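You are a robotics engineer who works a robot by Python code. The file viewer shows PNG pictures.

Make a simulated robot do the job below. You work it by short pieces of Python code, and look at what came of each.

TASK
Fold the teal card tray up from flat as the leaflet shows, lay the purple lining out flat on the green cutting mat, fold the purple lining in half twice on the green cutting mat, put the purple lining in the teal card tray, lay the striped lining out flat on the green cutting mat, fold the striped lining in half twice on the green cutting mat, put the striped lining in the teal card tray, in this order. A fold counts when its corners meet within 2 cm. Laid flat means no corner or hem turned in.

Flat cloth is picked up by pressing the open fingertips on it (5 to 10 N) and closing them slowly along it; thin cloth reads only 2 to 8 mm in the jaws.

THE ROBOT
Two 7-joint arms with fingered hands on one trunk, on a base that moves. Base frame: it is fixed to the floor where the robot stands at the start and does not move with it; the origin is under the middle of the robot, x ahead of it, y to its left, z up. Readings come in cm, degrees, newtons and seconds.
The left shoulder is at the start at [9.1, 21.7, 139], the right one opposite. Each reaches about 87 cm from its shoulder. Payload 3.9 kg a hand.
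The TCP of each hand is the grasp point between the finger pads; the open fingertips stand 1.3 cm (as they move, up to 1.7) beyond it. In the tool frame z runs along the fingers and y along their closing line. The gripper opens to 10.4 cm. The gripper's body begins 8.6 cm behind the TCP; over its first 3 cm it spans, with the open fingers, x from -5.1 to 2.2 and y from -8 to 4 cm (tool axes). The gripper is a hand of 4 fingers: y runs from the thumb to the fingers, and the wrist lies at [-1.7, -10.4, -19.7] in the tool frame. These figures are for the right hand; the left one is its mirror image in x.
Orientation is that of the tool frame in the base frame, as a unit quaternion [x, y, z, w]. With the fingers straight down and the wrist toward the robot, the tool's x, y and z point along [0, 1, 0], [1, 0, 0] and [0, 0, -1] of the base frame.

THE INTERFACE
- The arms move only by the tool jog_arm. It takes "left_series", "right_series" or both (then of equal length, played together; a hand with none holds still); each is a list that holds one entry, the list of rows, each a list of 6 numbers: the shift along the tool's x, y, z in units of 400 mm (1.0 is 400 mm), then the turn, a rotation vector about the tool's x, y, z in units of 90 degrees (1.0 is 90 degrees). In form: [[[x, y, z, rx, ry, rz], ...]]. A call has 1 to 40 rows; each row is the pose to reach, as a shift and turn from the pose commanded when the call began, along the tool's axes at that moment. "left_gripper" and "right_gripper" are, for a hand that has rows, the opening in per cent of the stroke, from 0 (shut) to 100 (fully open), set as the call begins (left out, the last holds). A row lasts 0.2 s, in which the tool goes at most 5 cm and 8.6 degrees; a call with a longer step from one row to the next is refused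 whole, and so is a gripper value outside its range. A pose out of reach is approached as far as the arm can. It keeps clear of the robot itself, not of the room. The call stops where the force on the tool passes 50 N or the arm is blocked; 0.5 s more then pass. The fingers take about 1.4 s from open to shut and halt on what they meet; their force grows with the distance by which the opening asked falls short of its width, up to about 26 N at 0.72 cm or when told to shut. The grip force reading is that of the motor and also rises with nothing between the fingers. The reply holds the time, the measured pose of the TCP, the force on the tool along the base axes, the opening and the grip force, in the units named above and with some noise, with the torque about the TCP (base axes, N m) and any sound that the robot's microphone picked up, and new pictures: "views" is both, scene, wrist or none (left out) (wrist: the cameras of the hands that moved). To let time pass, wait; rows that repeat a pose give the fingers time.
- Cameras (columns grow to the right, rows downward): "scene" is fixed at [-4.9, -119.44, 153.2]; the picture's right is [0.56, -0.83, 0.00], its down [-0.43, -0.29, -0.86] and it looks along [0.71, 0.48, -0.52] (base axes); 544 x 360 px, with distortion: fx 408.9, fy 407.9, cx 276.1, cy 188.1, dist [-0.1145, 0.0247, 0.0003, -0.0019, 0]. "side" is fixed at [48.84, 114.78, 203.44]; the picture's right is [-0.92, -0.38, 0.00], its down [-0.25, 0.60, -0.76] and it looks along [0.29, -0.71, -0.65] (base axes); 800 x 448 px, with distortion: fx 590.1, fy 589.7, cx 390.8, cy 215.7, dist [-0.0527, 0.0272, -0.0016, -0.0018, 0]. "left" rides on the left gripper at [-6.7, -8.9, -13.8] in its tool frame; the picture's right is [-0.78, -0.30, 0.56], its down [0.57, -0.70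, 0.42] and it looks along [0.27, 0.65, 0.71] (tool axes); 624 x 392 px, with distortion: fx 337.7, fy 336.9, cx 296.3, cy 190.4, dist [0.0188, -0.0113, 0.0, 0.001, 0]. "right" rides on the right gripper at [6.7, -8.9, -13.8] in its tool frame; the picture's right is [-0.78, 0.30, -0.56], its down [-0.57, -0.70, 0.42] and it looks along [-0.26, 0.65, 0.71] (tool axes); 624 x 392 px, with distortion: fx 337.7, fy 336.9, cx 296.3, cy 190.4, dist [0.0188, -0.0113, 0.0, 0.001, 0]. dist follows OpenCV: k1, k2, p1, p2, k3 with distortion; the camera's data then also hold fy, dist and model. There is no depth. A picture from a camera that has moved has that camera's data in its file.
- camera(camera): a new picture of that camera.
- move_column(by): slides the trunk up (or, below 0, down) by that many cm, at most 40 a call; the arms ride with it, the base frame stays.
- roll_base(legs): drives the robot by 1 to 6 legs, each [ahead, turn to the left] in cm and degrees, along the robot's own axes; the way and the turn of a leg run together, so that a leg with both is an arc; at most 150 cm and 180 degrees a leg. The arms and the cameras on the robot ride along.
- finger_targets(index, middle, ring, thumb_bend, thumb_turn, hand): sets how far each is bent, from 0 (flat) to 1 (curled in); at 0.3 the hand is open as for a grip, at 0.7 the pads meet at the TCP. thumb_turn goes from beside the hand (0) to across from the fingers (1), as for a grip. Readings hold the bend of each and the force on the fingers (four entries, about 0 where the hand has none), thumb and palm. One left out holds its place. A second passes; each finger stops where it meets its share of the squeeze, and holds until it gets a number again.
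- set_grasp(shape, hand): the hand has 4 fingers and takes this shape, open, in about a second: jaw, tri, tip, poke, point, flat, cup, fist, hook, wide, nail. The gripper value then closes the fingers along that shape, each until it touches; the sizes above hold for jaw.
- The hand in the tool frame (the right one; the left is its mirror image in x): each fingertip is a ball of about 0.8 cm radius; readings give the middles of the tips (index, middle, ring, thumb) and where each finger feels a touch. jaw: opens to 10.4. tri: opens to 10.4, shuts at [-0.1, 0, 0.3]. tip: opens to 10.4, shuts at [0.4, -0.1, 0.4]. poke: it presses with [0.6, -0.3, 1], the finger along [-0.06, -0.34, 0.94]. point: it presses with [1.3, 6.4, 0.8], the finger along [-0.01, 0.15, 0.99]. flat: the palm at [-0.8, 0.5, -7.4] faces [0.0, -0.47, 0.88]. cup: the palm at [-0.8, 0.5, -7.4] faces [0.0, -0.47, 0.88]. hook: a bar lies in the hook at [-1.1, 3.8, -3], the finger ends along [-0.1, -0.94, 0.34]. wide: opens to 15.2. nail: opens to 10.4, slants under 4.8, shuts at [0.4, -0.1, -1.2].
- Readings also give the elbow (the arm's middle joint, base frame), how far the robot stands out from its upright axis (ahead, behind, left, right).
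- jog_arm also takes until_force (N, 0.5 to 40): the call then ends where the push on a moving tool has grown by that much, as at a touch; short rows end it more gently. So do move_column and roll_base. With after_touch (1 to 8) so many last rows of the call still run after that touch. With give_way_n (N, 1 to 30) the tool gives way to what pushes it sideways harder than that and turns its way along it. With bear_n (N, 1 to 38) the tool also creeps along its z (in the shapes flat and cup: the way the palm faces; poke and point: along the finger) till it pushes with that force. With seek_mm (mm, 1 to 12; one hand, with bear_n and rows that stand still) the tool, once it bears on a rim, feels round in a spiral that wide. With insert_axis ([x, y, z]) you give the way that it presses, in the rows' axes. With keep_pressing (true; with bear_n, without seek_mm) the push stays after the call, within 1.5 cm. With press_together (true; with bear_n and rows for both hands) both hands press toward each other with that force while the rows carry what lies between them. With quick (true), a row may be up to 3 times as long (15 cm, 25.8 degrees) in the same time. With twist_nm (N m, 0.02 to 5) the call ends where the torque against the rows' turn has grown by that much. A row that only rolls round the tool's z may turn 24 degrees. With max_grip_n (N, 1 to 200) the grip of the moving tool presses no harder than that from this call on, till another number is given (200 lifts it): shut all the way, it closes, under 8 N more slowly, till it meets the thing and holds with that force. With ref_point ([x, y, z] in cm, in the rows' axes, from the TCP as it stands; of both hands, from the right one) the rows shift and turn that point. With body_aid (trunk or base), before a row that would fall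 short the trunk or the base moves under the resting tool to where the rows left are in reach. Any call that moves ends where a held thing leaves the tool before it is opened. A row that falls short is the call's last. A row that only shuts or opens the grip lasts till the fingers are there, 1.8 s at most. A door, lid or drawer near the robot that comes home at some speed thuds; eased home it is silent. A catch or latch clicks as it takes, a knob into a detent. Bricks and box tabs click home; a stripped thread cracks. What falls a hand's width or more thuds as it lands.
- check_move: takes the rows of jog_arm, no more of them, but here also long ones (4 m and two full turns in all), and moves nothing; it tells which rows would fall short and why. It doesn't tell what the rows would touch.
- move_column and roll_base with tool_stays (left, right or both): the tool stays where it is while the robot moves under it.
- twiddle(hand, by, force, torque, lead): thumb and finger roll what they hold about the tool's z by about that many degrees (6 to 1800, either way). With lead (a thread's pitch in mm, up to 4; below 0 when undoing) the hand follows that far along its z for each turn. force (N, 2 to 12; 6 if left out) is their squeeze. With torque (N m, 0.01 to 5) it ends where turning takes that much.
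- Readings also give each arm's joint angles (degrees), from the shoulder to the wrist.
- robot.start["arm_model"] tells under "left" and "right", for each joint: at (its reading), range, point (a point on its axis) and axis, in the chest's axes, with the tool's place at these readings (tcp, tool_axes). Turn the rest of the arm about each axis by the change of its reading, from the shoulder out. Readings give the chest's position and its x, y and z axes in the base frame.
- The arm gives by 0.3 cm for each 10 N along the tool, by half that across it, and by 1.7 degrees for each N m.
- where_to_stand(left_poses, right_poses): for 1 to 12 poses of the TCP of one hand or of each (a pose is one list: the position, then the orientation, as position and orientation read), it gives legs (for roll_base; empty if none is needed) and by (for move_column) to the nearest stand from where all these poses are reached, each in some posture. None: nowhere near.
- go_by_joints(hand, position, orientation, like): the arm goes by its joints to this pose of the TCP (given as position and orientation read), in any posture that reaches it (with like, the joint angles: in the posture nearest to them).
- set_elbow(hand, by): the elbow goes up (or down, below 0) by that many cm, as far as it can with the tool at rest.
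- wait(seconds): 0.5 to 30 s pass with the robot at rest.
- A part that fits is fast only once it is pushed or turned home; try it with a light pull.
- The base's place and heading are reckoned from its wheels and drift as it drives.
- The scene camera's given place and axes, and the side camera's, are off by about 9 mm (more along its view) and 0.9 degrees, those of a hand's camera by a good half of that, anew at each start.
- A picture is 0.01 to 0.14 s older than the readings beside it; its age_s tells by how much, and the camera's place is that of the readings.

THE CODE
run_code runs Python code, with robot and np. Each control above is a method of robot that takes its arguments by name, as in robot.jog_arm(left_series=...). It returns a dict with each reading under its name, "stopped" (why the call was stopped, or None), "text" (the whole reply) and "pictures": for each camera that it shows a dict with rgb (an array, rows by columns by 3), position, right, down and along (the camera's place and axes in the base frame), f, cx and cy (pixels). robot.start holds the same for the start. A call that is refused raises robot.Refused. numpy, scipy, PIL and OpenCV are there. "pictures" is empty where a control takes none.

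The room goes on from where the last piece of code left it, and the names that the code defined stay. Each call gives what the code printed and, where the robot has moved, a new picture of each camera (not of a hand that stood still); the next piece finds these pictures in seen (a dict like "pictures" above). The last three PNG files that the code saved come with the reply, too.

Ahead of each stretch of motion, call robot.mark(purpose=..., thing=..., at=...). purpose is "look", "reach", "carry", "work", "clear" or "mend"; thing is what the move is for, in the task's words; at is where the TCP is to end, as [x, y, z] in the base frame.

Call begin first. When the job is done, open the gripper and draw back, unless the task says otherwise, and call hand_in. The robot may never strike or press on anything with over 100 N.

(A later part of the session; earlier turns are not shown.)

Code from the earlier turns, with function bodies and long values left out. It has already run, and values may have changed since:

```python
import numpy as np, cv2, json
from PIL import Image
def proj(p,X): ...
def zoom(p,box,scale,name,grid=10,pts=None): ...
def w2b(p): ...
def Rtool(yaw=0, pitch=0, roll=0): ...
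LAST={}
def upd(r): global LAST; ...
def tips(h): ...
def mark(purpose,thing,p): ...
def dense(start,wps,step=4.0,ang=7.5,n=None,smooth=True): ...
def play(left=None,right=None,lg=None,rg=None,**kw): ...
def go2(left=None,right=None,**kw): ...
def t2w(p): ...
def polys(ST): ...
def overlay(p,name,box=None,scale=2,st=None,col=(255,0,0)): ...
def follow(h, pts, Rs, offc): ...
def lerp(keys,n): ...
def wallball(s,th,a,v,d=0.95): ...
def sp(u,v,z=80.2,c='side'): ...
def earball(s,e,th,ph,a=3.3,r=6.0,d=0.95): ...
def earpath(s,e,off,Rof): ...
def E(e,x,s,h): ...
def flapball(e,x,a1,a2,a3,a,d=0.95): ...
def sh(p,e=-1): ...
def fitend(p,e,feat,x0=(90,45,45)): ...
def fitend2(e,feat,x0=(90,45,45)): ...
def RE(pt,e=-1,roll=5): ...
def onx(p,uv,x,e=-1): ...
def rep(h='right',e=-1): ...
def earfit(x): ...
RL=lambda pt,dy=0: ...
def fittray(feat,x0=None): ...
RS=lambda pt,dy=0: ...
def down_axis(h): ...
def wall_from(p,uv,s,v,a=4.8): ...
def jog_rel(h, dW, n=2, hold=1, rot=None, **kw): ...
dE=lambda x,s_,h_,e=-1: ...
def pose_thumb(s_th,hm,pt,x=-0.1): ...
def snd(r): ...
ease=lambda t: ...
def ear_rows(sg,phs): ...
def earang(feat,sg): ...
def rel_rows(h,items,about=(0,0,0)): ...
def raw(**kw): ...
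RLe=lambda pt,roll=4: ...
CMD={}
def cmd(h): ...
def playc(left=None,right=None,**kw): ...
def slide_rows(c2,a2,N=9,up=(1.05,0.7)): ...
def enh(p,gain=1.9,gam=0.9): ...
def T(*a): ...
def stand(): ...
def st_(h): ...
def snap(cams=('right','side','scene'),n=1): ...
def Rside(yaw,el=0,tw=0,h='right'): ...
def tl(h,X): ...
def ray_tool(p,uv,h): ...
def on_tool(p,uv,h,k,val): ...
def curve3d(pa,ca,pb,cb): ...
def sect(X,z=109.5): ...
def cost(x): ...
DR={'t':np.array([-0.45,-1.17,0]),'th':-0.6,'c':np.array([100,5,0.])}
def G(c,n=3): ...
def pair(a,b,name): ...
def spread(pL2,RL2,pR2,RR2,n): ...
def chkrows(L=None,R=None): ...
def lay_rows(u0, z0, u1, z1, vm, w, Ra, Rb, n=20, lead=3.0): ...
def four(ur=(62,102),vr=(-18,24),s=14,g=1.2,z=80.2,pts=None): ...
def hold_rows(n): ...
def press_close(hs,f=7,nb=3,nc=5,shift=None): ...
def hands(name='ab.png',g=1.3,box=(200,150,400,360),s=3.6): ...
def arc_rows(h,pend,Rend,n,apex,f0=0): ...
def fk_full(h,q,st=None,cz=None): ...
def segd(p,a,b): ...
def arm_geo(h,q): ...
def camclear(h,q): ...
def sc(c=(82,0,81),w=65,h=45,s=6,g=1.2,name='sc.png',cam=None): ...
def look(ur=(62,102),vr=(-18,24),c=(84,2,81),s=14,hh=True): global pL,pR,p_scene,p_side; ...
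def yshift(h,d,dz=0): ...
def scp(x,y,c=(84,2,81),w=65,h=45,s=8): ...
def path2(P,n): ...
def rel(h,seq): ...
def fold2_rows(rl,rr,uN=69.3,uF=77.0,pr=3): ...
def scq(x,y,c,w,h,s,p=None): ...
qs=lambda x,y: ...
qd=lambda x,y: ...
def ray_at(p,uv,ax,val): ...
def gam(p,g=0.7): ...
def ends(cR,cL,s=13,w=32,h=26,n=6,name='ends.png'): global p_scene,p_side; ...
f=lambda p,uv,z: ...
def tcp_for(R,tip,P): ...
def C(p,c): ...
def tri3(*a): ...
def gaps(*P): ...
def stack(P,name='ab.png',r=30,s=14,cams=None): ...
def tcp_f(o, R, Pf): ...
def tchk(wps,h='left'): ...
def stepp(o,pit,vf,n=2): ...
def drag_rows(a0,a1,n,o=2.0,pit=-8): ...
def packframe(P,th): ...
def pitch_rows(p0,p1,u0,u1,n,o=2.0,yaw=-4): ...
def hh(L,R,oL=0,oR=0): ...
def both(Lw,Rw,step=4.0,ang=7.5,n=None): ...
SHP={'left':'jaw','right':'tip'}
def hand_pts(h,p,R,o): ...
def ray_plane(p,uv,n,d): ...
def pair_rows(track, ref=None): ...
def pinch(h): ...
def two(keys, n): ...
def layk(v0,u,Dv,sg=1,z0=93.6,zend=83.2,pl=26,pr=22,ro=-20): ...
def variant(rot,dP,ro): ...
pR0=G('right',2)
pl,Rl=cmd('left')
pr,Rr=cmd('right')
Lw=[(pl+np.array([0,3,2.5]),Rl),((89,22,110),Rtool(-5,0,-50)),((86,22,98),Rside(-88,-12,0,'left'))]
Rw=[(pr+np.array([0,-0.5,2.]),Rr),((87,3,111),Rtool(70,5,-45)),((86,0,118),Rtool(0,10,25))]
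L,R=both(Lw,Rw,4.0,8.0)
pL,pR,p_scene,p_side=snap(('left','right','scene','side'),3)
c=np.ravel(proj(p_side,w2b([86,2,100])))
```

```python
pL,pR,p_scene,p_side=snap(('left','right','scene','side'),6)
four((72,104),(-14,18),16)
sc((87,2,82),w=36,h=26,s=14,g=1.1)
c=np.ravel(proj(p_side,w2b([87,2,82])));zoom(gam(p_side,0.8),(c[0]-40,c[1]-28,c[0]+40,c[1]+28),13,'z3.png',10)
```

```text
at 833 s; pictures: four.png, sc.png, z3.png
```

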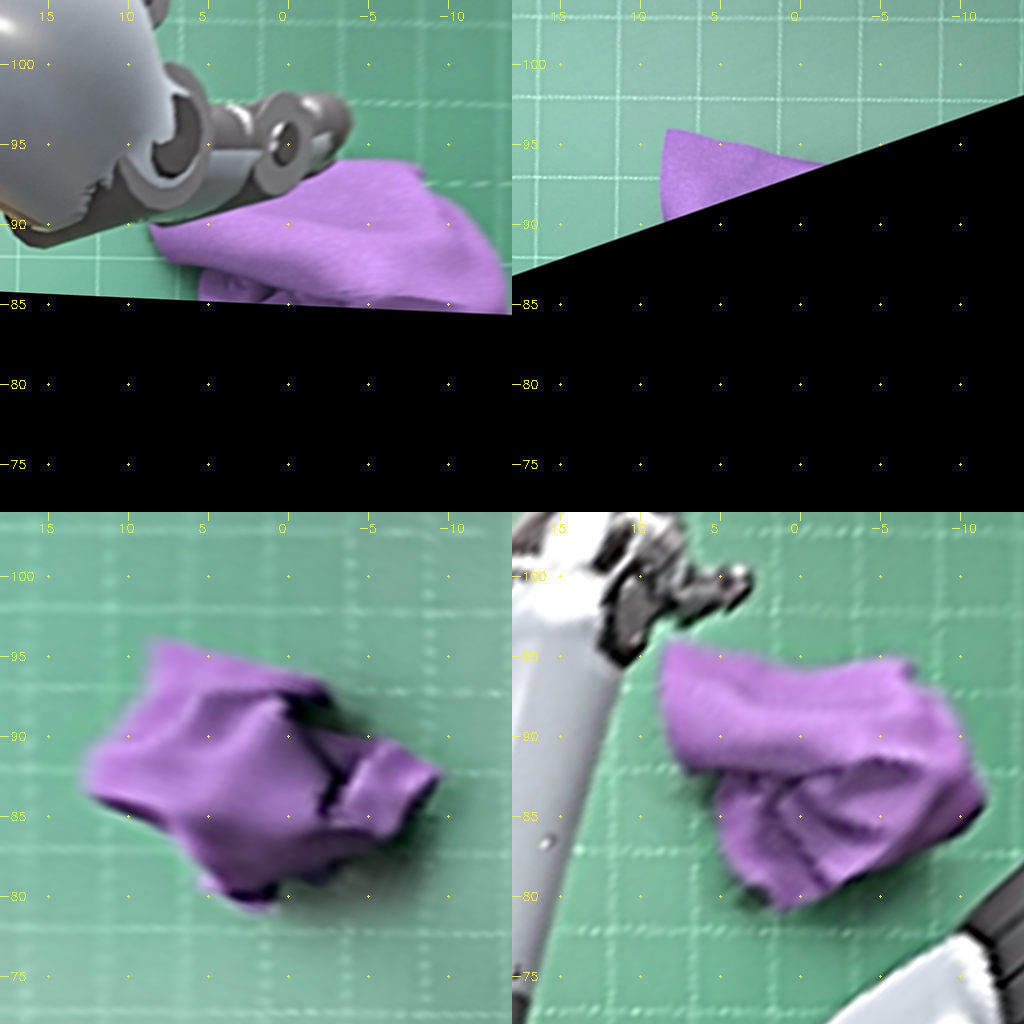

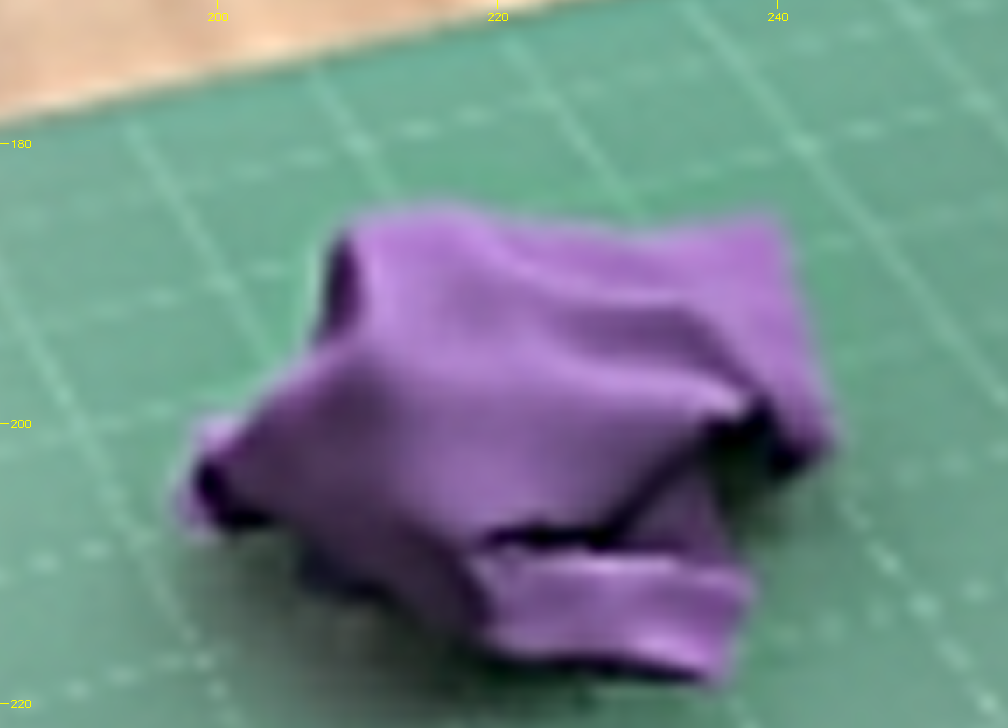

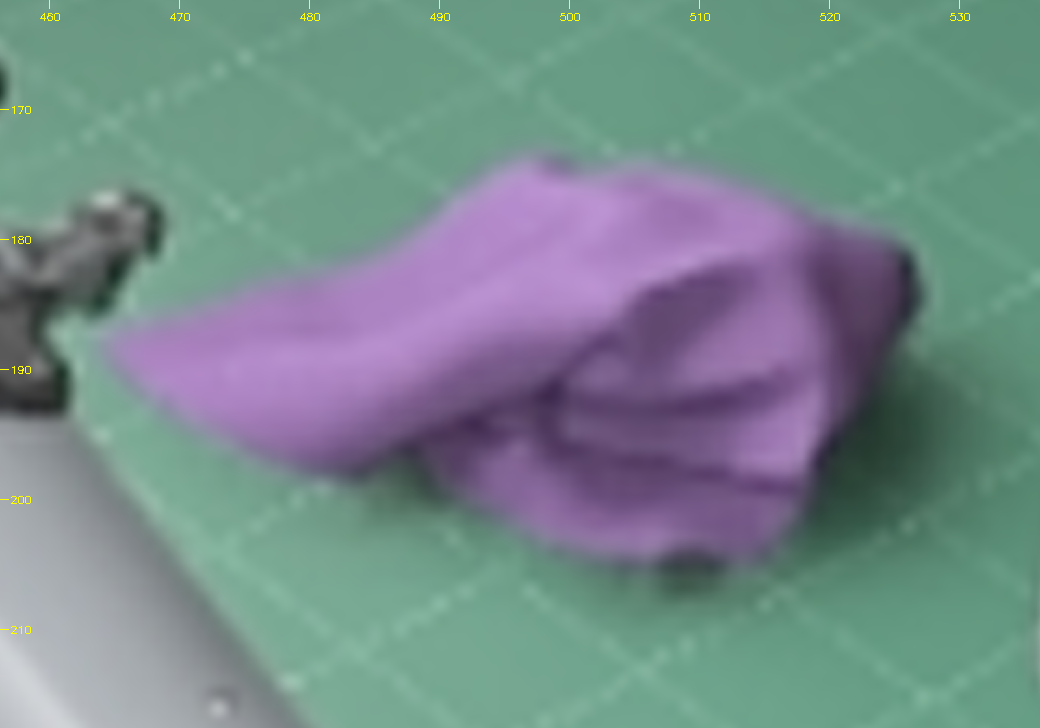

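```python
import time
look(ur=(70,106),vr=(-18,18),c=(87,0,82),s=16)
sc((87,0,82),w=55,h=42,s=9,g=1.2,name='sd.png',cam=p_side)
Image.fromarray(np.hstack([enh(pL,1.3)['rgb'],enh(pR,1.3)['rgb']])).save('lr.png')
st_('left');st_('right')
```

```text
left 811.7 None p [86.01 21.95 97.93] F [ 0.1 -0.  -0.5] open 3.58 grip 0.0 ff [0.0, 0.0, 0.0, 0.0, 0.1, 0.1] bend [0.56, 0.93, 0.95, 0.57, 1.0]
right 811.7 None p [ 86.11   0.12 118.1 ] F [-0.3  0.5 -0.5] open 0.0 grip 15.8 ff [0.0, 0.0, 0.0, 0.1, 0.0, 0.0] bend [0.75, 0.97, 0.98, 0.7, 1.0]
at 841 s; pictures: sc.png, sd.png, lr.png
```

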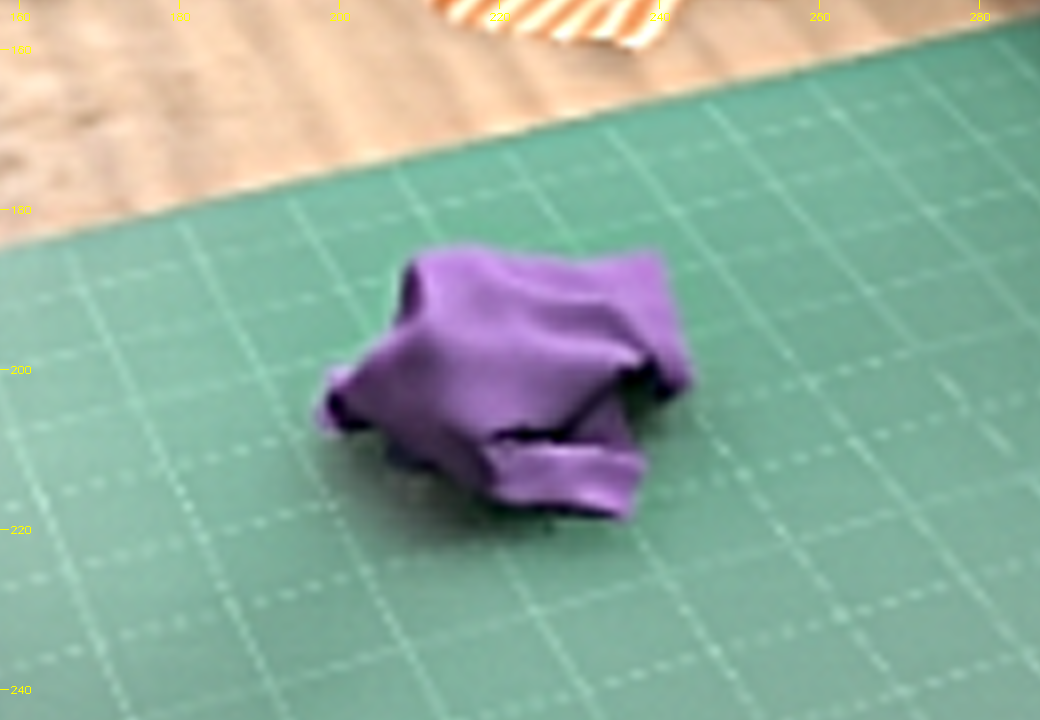

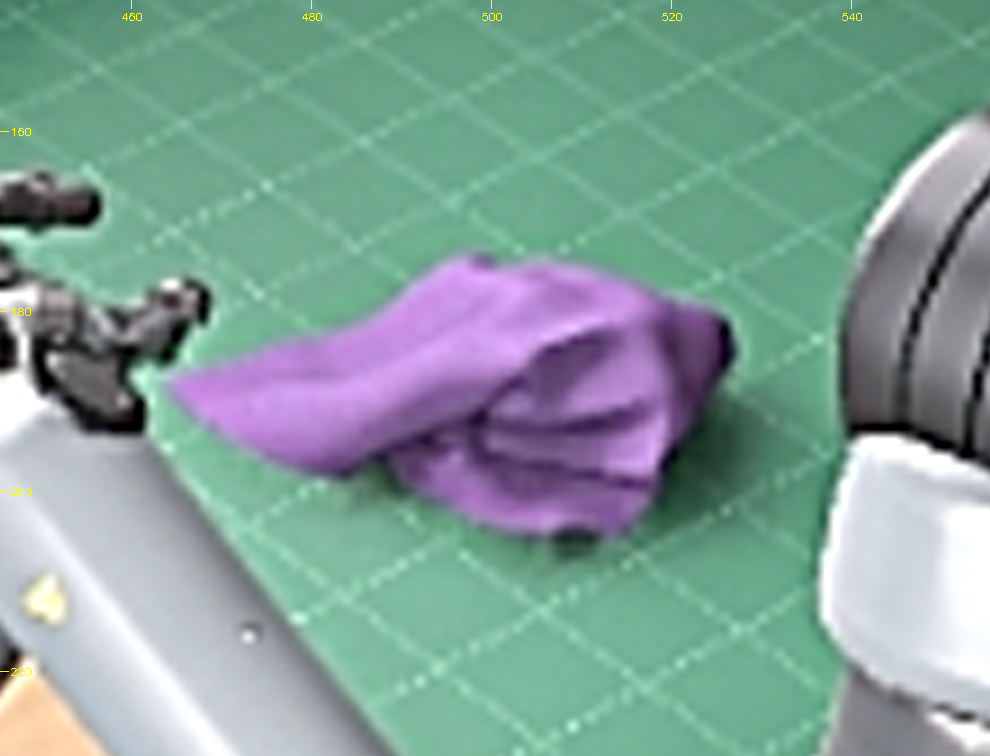

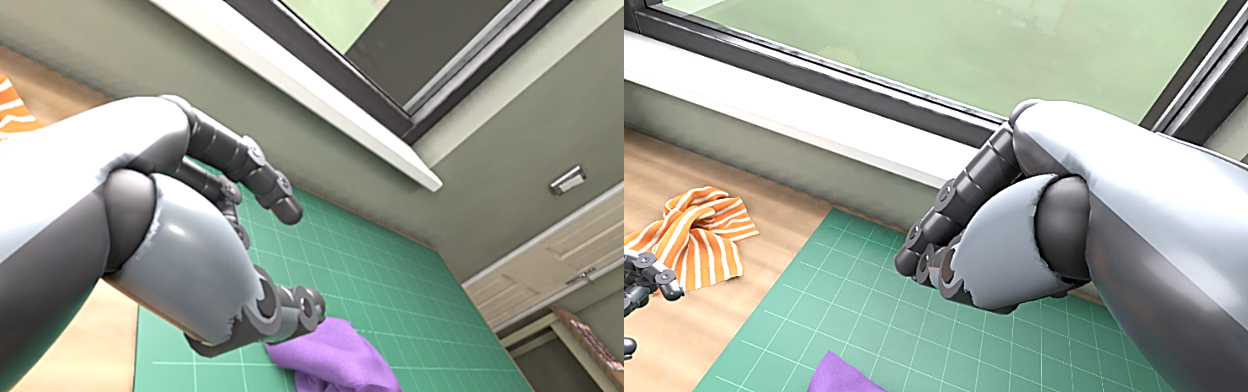

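View four.png

```text
The path four.png is not an absolute path, it should start with `/`. Maybe you meant /four.png?
```

```python
import os;print(os.getcwd())
zoom(enh(pL,1.3),(250,300,430,392),6,'a.png',20)
four((70,106),(-18,18),16)
```

```text
/workdir/runs/start0
at 841 s; pictures: a.png, four.png
```

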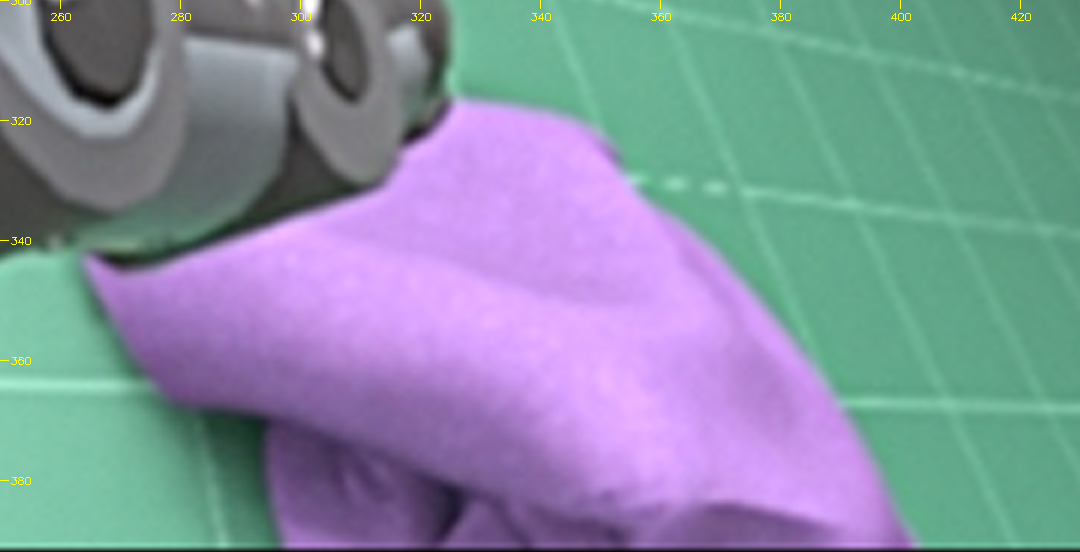

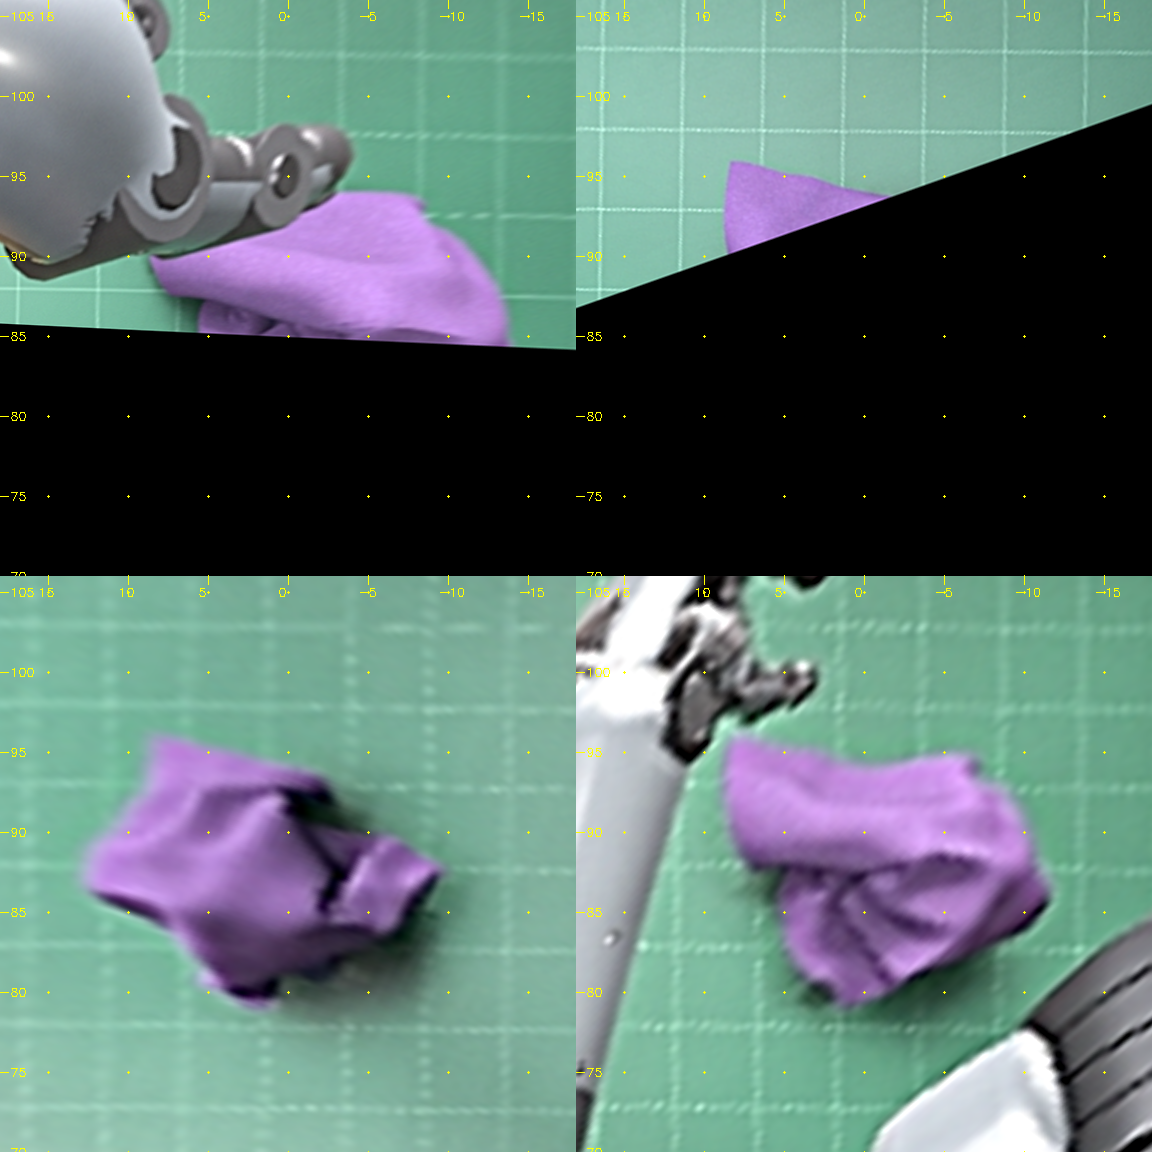

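```python
print(SHP, DR)
RLc=Rtool(-108,1,0);PLc=np.array([93.6,7.4,81.7])
Lw=[((90,14,92),Rtool(-100,35,0)),(PLc+[0,0,3.5],RLc),(PLc+[0,0,1.0],RLc)]
Rw=[((84,-16,110),Rtool(45,50,10)),((82,-20,103),Rside(88,-5))]
L,R=both(Lw,Rw)
print(len(L),chkrows(L,R))
SHP['left']=SHP['right']='jaw'
print(min(hh(L,R,5.2,6)))
print(LAST['text'][-900:])
```

```text
{'left': 'tip', 'right': 'tip'} {'t': array([-0.45, -1.17,  0.  ]), 'th': -0.6, 'c': array([100.,   5.,   0.])}
20 True
(24.5, 11, 16)
 75.6, -52.2, 22.0]
left_elbow: [54.85, 14.98, 99.57]
right_position: [74.56, -43.08, 118.1]
right_orientation: [0.833, 0.503, 0.229, -0.031]
right_contact_force: [0.0, 0.6, -0.5]
right_mean force: [-0.06, -0.11, 0.0]
right_wrist_torque: [0.0, 0.02, -0.02]
right_opening: 0.0
right_grip_force: 15.8
right_shape: tip
right_bend: [0.75, 0.97, 0.98, 0.7, 1.0]
right_finger forces: [0.0, 0.0, 0.0, 0.1, 0.0, 0.0]
right_fingertips: [[0.57, -0.99, -0.13], [-1.11, -0.24, -5.25], [-2.96, -0.72, -5.77], [-0.36, 0.51, -0.05]]
right_joint angles: [23.2, 15.9, -8.1, 138.3, 25.1, -101.1, 42.3]
right_elbow: [40.08, -42.33, 103.28]
trunk travel left (down, up): [-72.9, 21.1]
robot x, y, heading: [35.65, -6.58, -30.4]
stands out: [56.3, 24.4, 34.8, 35.2]
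chest position: [36.1, -6.67, 127.6]
chest axes: [[0.8619, -0.507, -0.0001], [0.507, 0.8619, 0.0], [0.0001, 0.0, 1.0]]
stops so far: 2, the hardest at 80 N
at 843 s; pictures: scene, side
```

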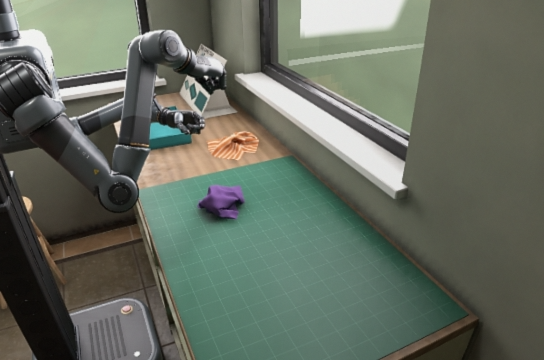

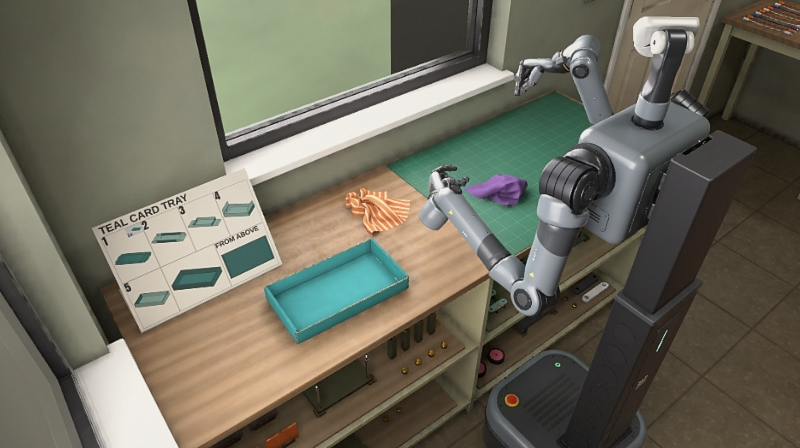

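```python
mark('mend','purple lining',PLc)
upd(robot.set_grasp(shape='jaw',hand='left'));upd(robot.set_grasp(shape='jaw',hand='right'))
L,R=both(Lw,Rw)
assert chkrows(L,R)
play(L,R,50,60,max_grip_n=200)
st_('left');st_('right');print(np.round(tips('left'),1))
look(ur=(80,106),vr=(-10,16),c=(92,5,82),s=20)
Image.fromarray(np.hstack([enh(pL,1.3)['rgb'],enh(pR,1.3)['rgb']])).save('lr.png')
```

```text
> stops so far: 2, the hardest at 80 N
left 851.5 None p [93.31  7.39 82.89] F [-0.1  0.4 -0.2] open 5.15 grip 0.0 ff [0.1, 0.0, 0.1, 0.0, 0.0, 0.2] bend [0.5, 0.5, 0.5, 0.5, 1.0]
right 851.5 None p [ 82.03 -20.03 102.91] F [-0.2  0.2  0.1] open 6.4 grip 0.2 ff [0.0, 0.0, 0.0, 0.1, 0.0, 0.0] bend [0.46, 0.46, 0.46, 0.45, 1.0]
[[91.3  4.5 82.5]
 [93.3  3.8 82.6]
 [95.3  3.2 83. ]
 [94.4 10.6 82.6]]
at 852 s; pictures: scene, right, left, side, four.png, sc.png, lr.png
```

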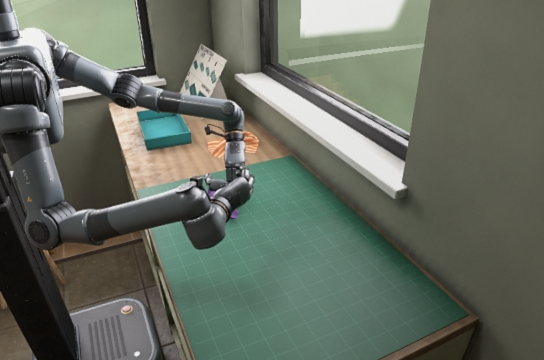

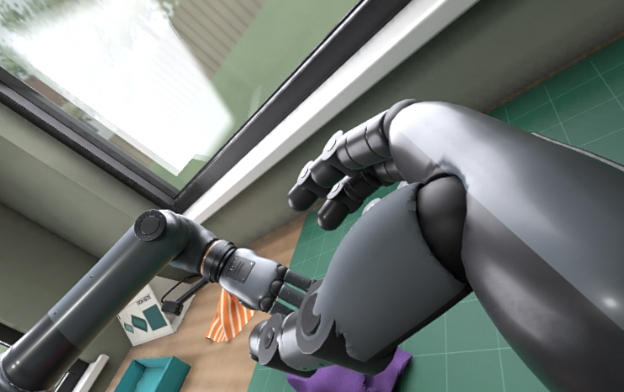

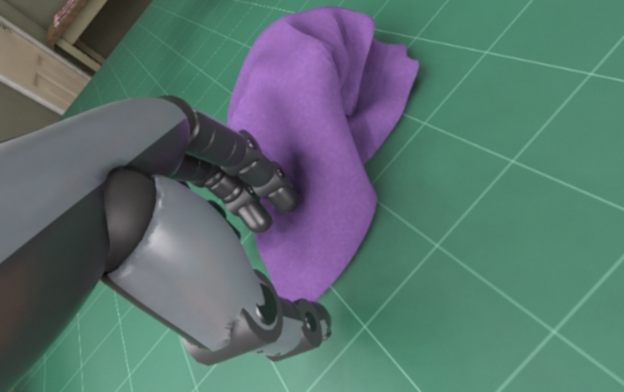

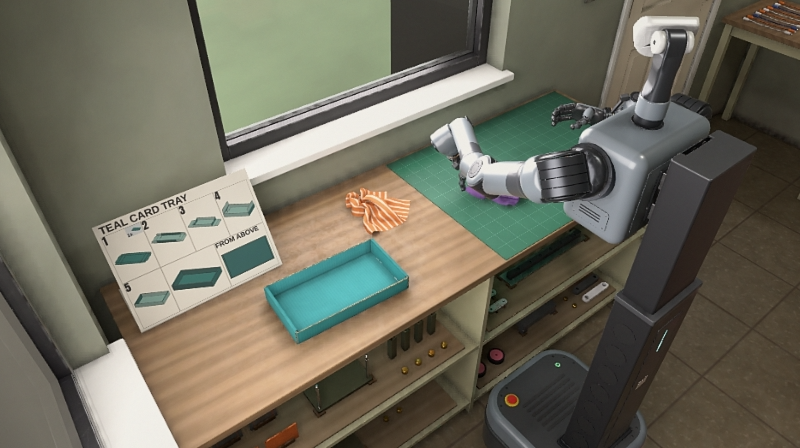

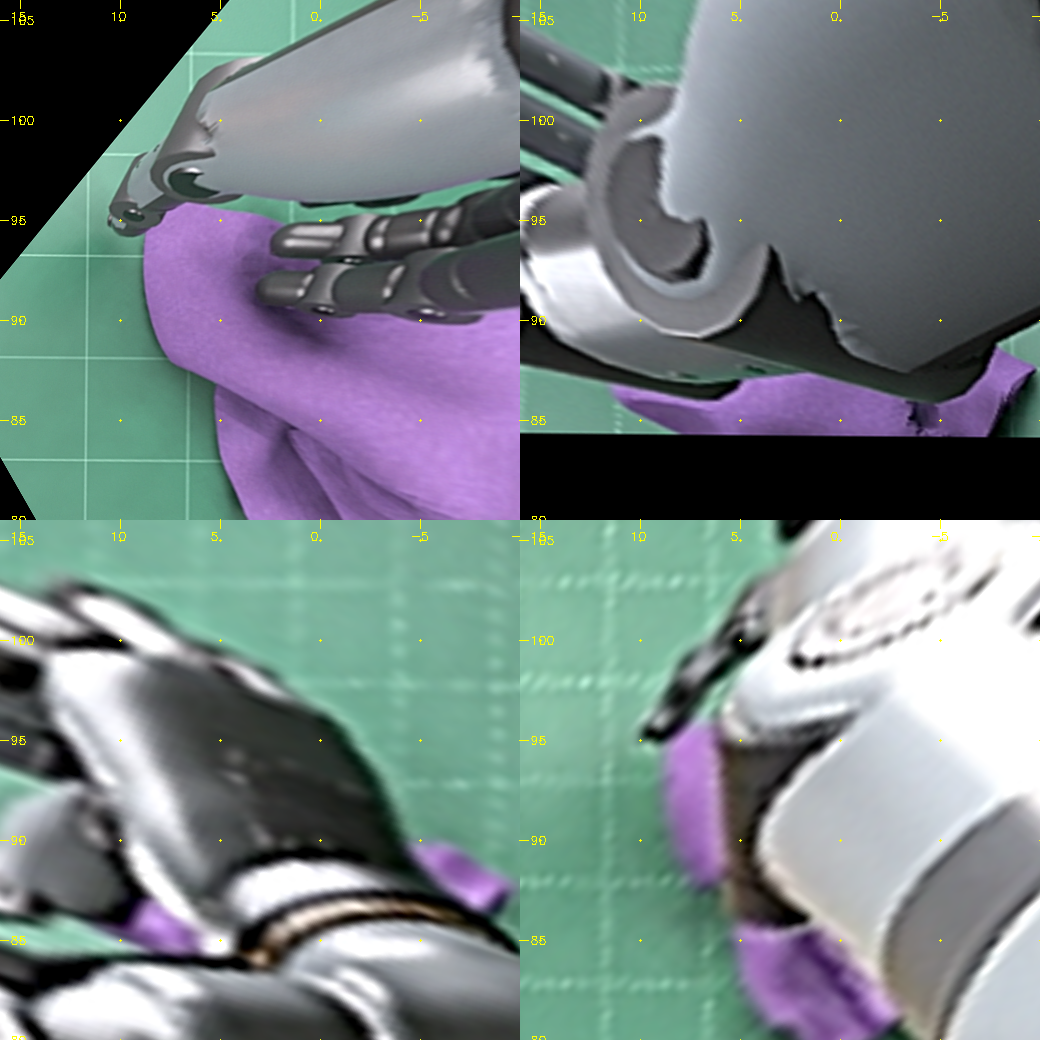

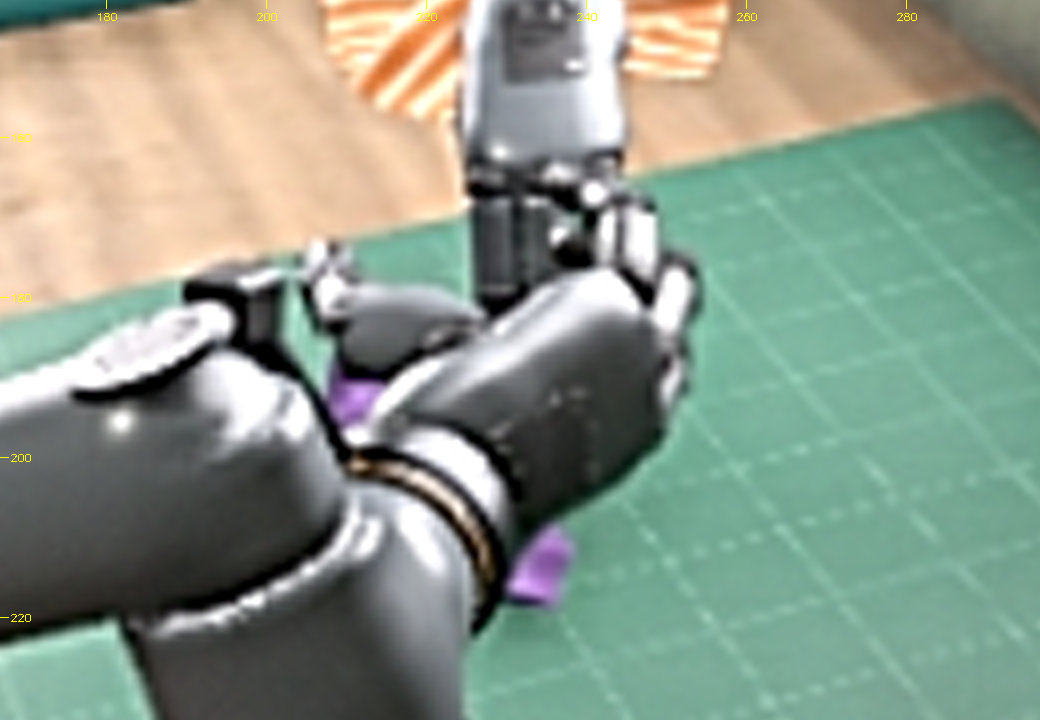

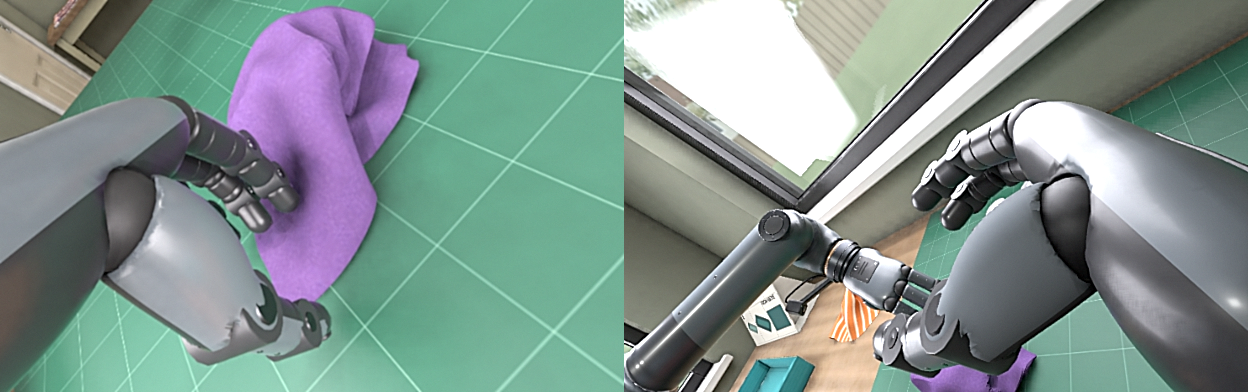

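```python
mark('reach','purple lining',PLc)
press_close(['left'],7,4,5)
CMD['left']=None
p0,R0=cmd('left');print(p0)
mark('work','purple lining',(91,8,92))
go2(left=[((p0[0]-0.3,p0[1],p0[2]+2.5),R0),((91,8,92),Rtool(-105,20,0))],step=2.5);st_('left')
pL=G('left',2);Image.fromarray(enh(pL,1.3)['rgb']).resize((1248,784)).save('a.png')
```

```text
> stops so far: 2, the hardest at 80 N
left 852.8 None p [93.33  7.24 81.73] F [0.1 0.2 0.6] open 5.16 grip 0.1 ff [0.0, 0.0, 0.1, 0.0, 0.6, 0.1] bend [0.5, 0.5, 0.5, 0.5, 1.0]
  > stops so far: 2, the hardest at 80 N
left 855.7 None p [93.4   7.39 81.7 ] F [1.2 0.2 6.8] open 0.0 grip 23.5 ff [0.1, 0.1, 0.1, 0.1, 3.3, 0.0] bend [0.7, 0.71, 0.72, 0.7, 1.0]
[93.38296033  7.382387   81.49600978]
  > stops so far: 2, the hardest at 80 N
left 857.5 None p [91.11  7.92 92.04] F [ 0.9  0.5 -2. ] open 0.0 grip 26.1 ff [0.1, 0.1, 0.1, 0.1, 0.0, 0.0] bend [0.7, 0.71, 0.72, 0.7, 1.0]
at 858 s; pictures: scene, left, side, a.png
```

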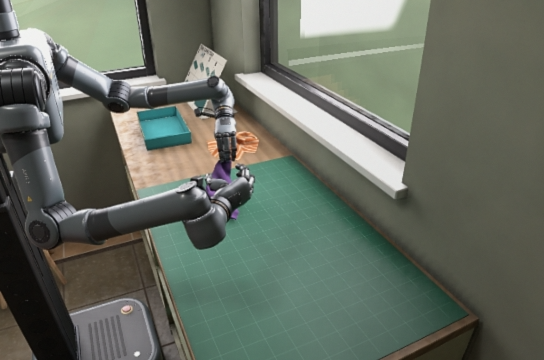

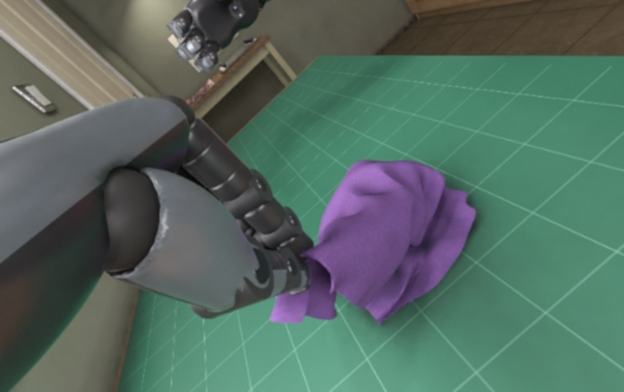

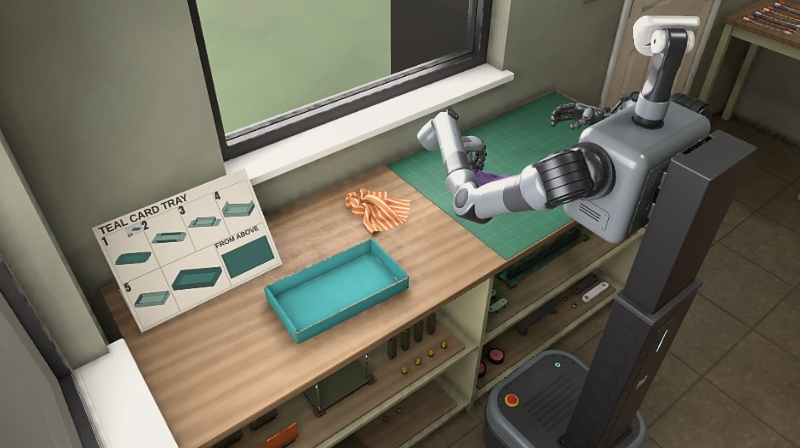

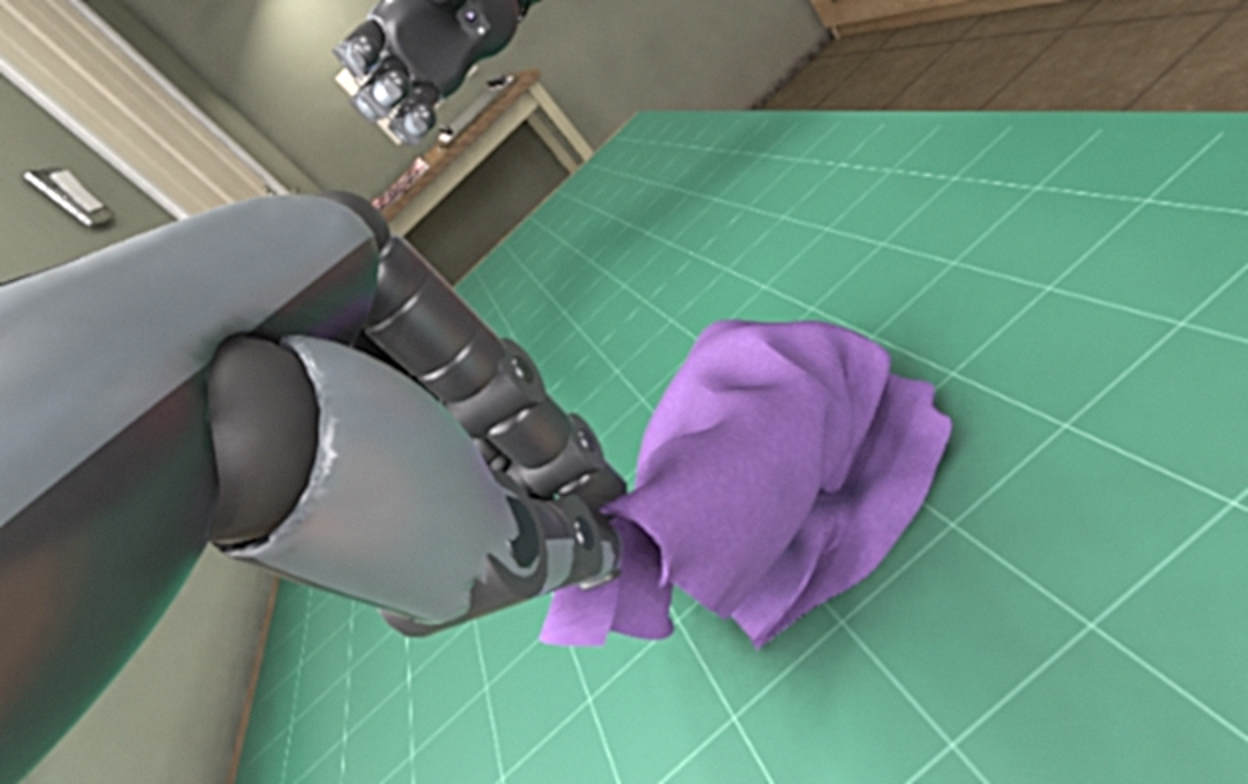

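```python
pR,p_scene=snap(('right','scene'),3)
sc((90,6,88),w=45,h=35,s=10,g=1.4)
zoom(enh(pR,1.4),(200,260,440,392),4,'b.png',20)
```

```text
at 858 s; pictures: sc.png, b.png
```

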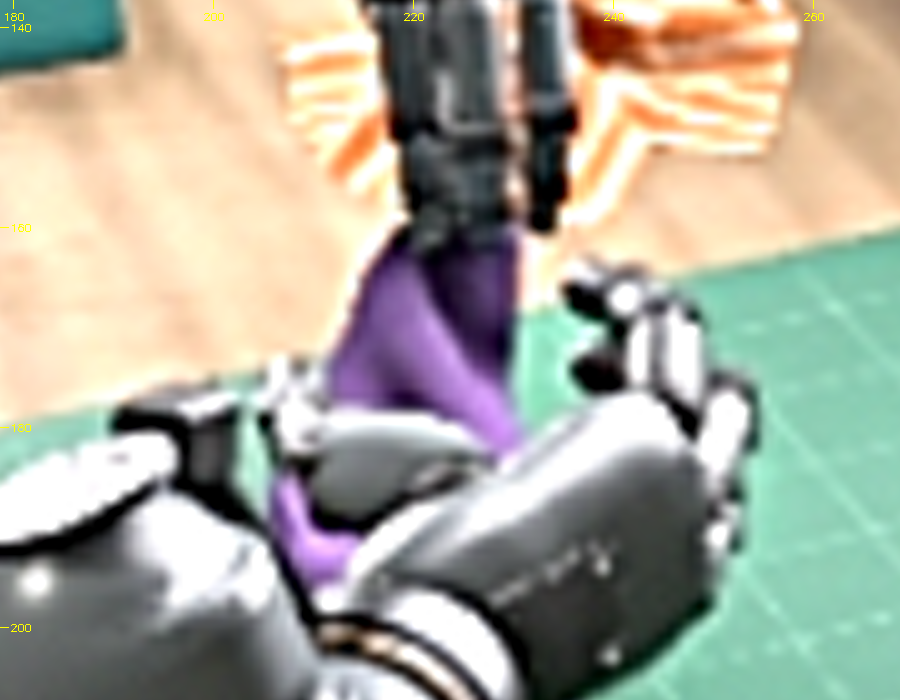

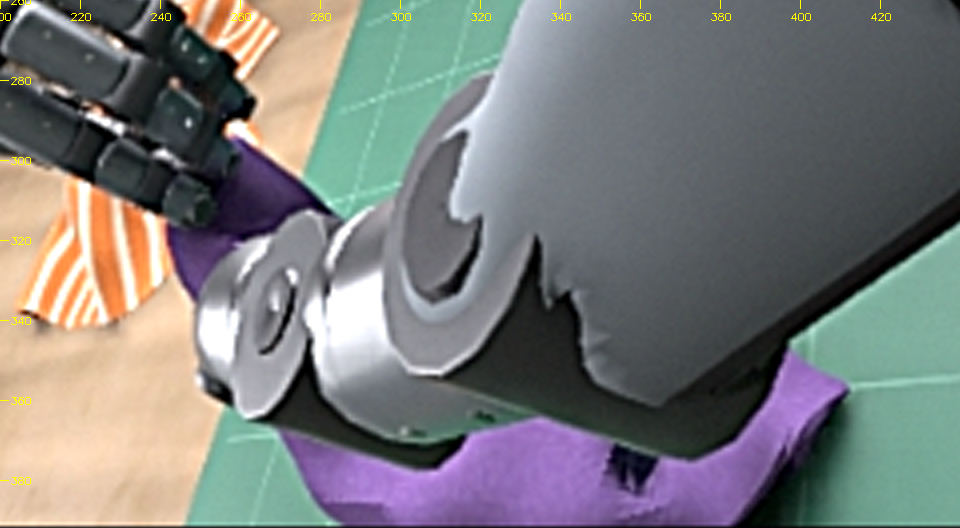

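```python
mark('work','purple lining',(84,10,127))
L=dense(cmd('left'),[((87,7,104),Rtool(-105,28,0)),((84,10,127),Rside(-105,-25,0,'left'))],3.0,6)
R=[cmd('right')]*len(L);print(len(L),min(hh(L,R,0,6.4)))
assert chkrows(L)
play(L);st_('left')
pL,pR,p_side,p_scene=snap(('left','right','side','scene'),3)
sc((84,8,108),w=55,h=70,s=6,g=1.5)
Image.fromarray(np.hstack([enh(pL,1.4)['rgb'],enh(pR,1.4)['rgb']])).save('lr.png')
```

```text
21 (23.4, 19, 0)
  > stops so far: 2, the hardest at 80 N
left 862.3 None p [ 83.97  10.05 126.9 ] F [-0.4 -0.  -0.2] open 0.0 grip 25.8 ff [0.1, 0.0, 0.0, 0.0, 0.0, 0.1] bend [0.7, 0.71, 0.72, 0.7, 1.0]
at 864 s; pictures: scene, left, side, sc.png, lr.png
```

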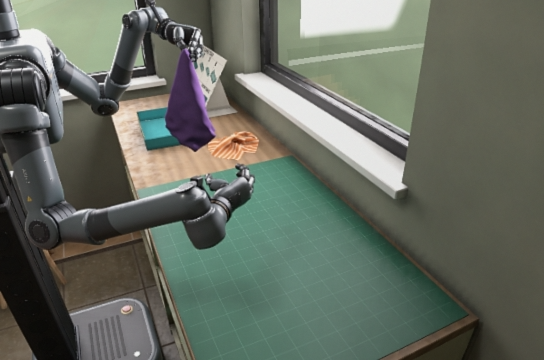

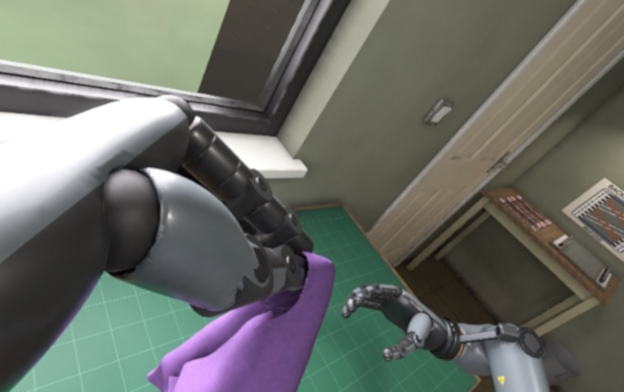

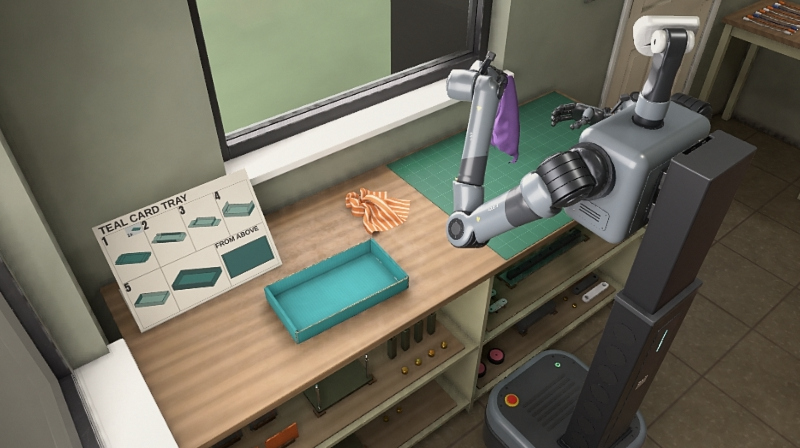

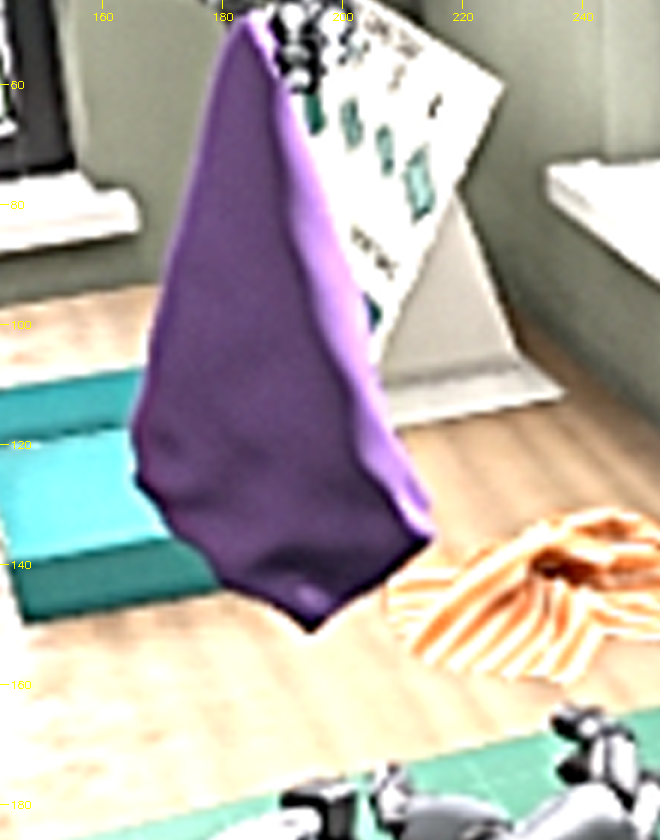

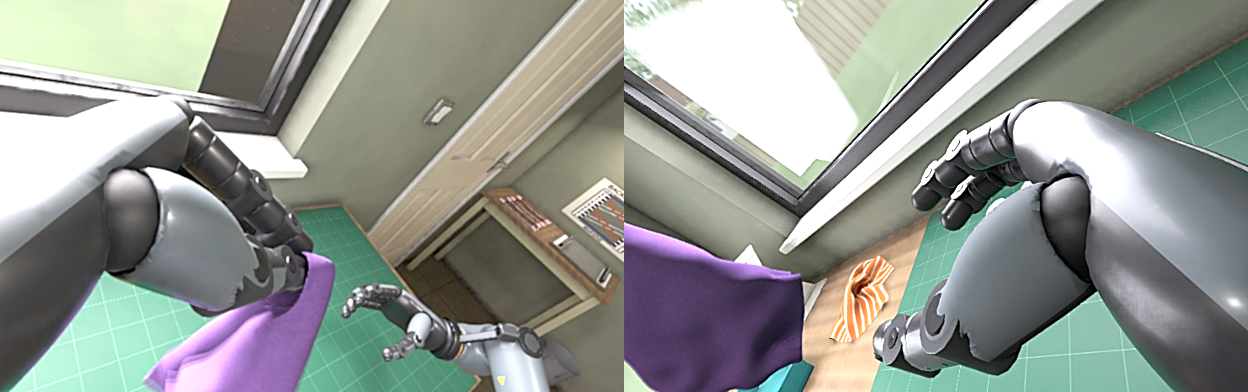

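```python
zoom(gam(enh(pR,1.3),0.7),(0,200,240,392),4.5,'a.png',20)
zoom(enh(pL,1.2),(120,230,360,392),4.5,'b.png',20)
zoom(enh(p_side,1.4),(460,50,560,180),7,'c.png',10)
```

```text
at 864 s; pictures: a.png, b.png, c.png
```

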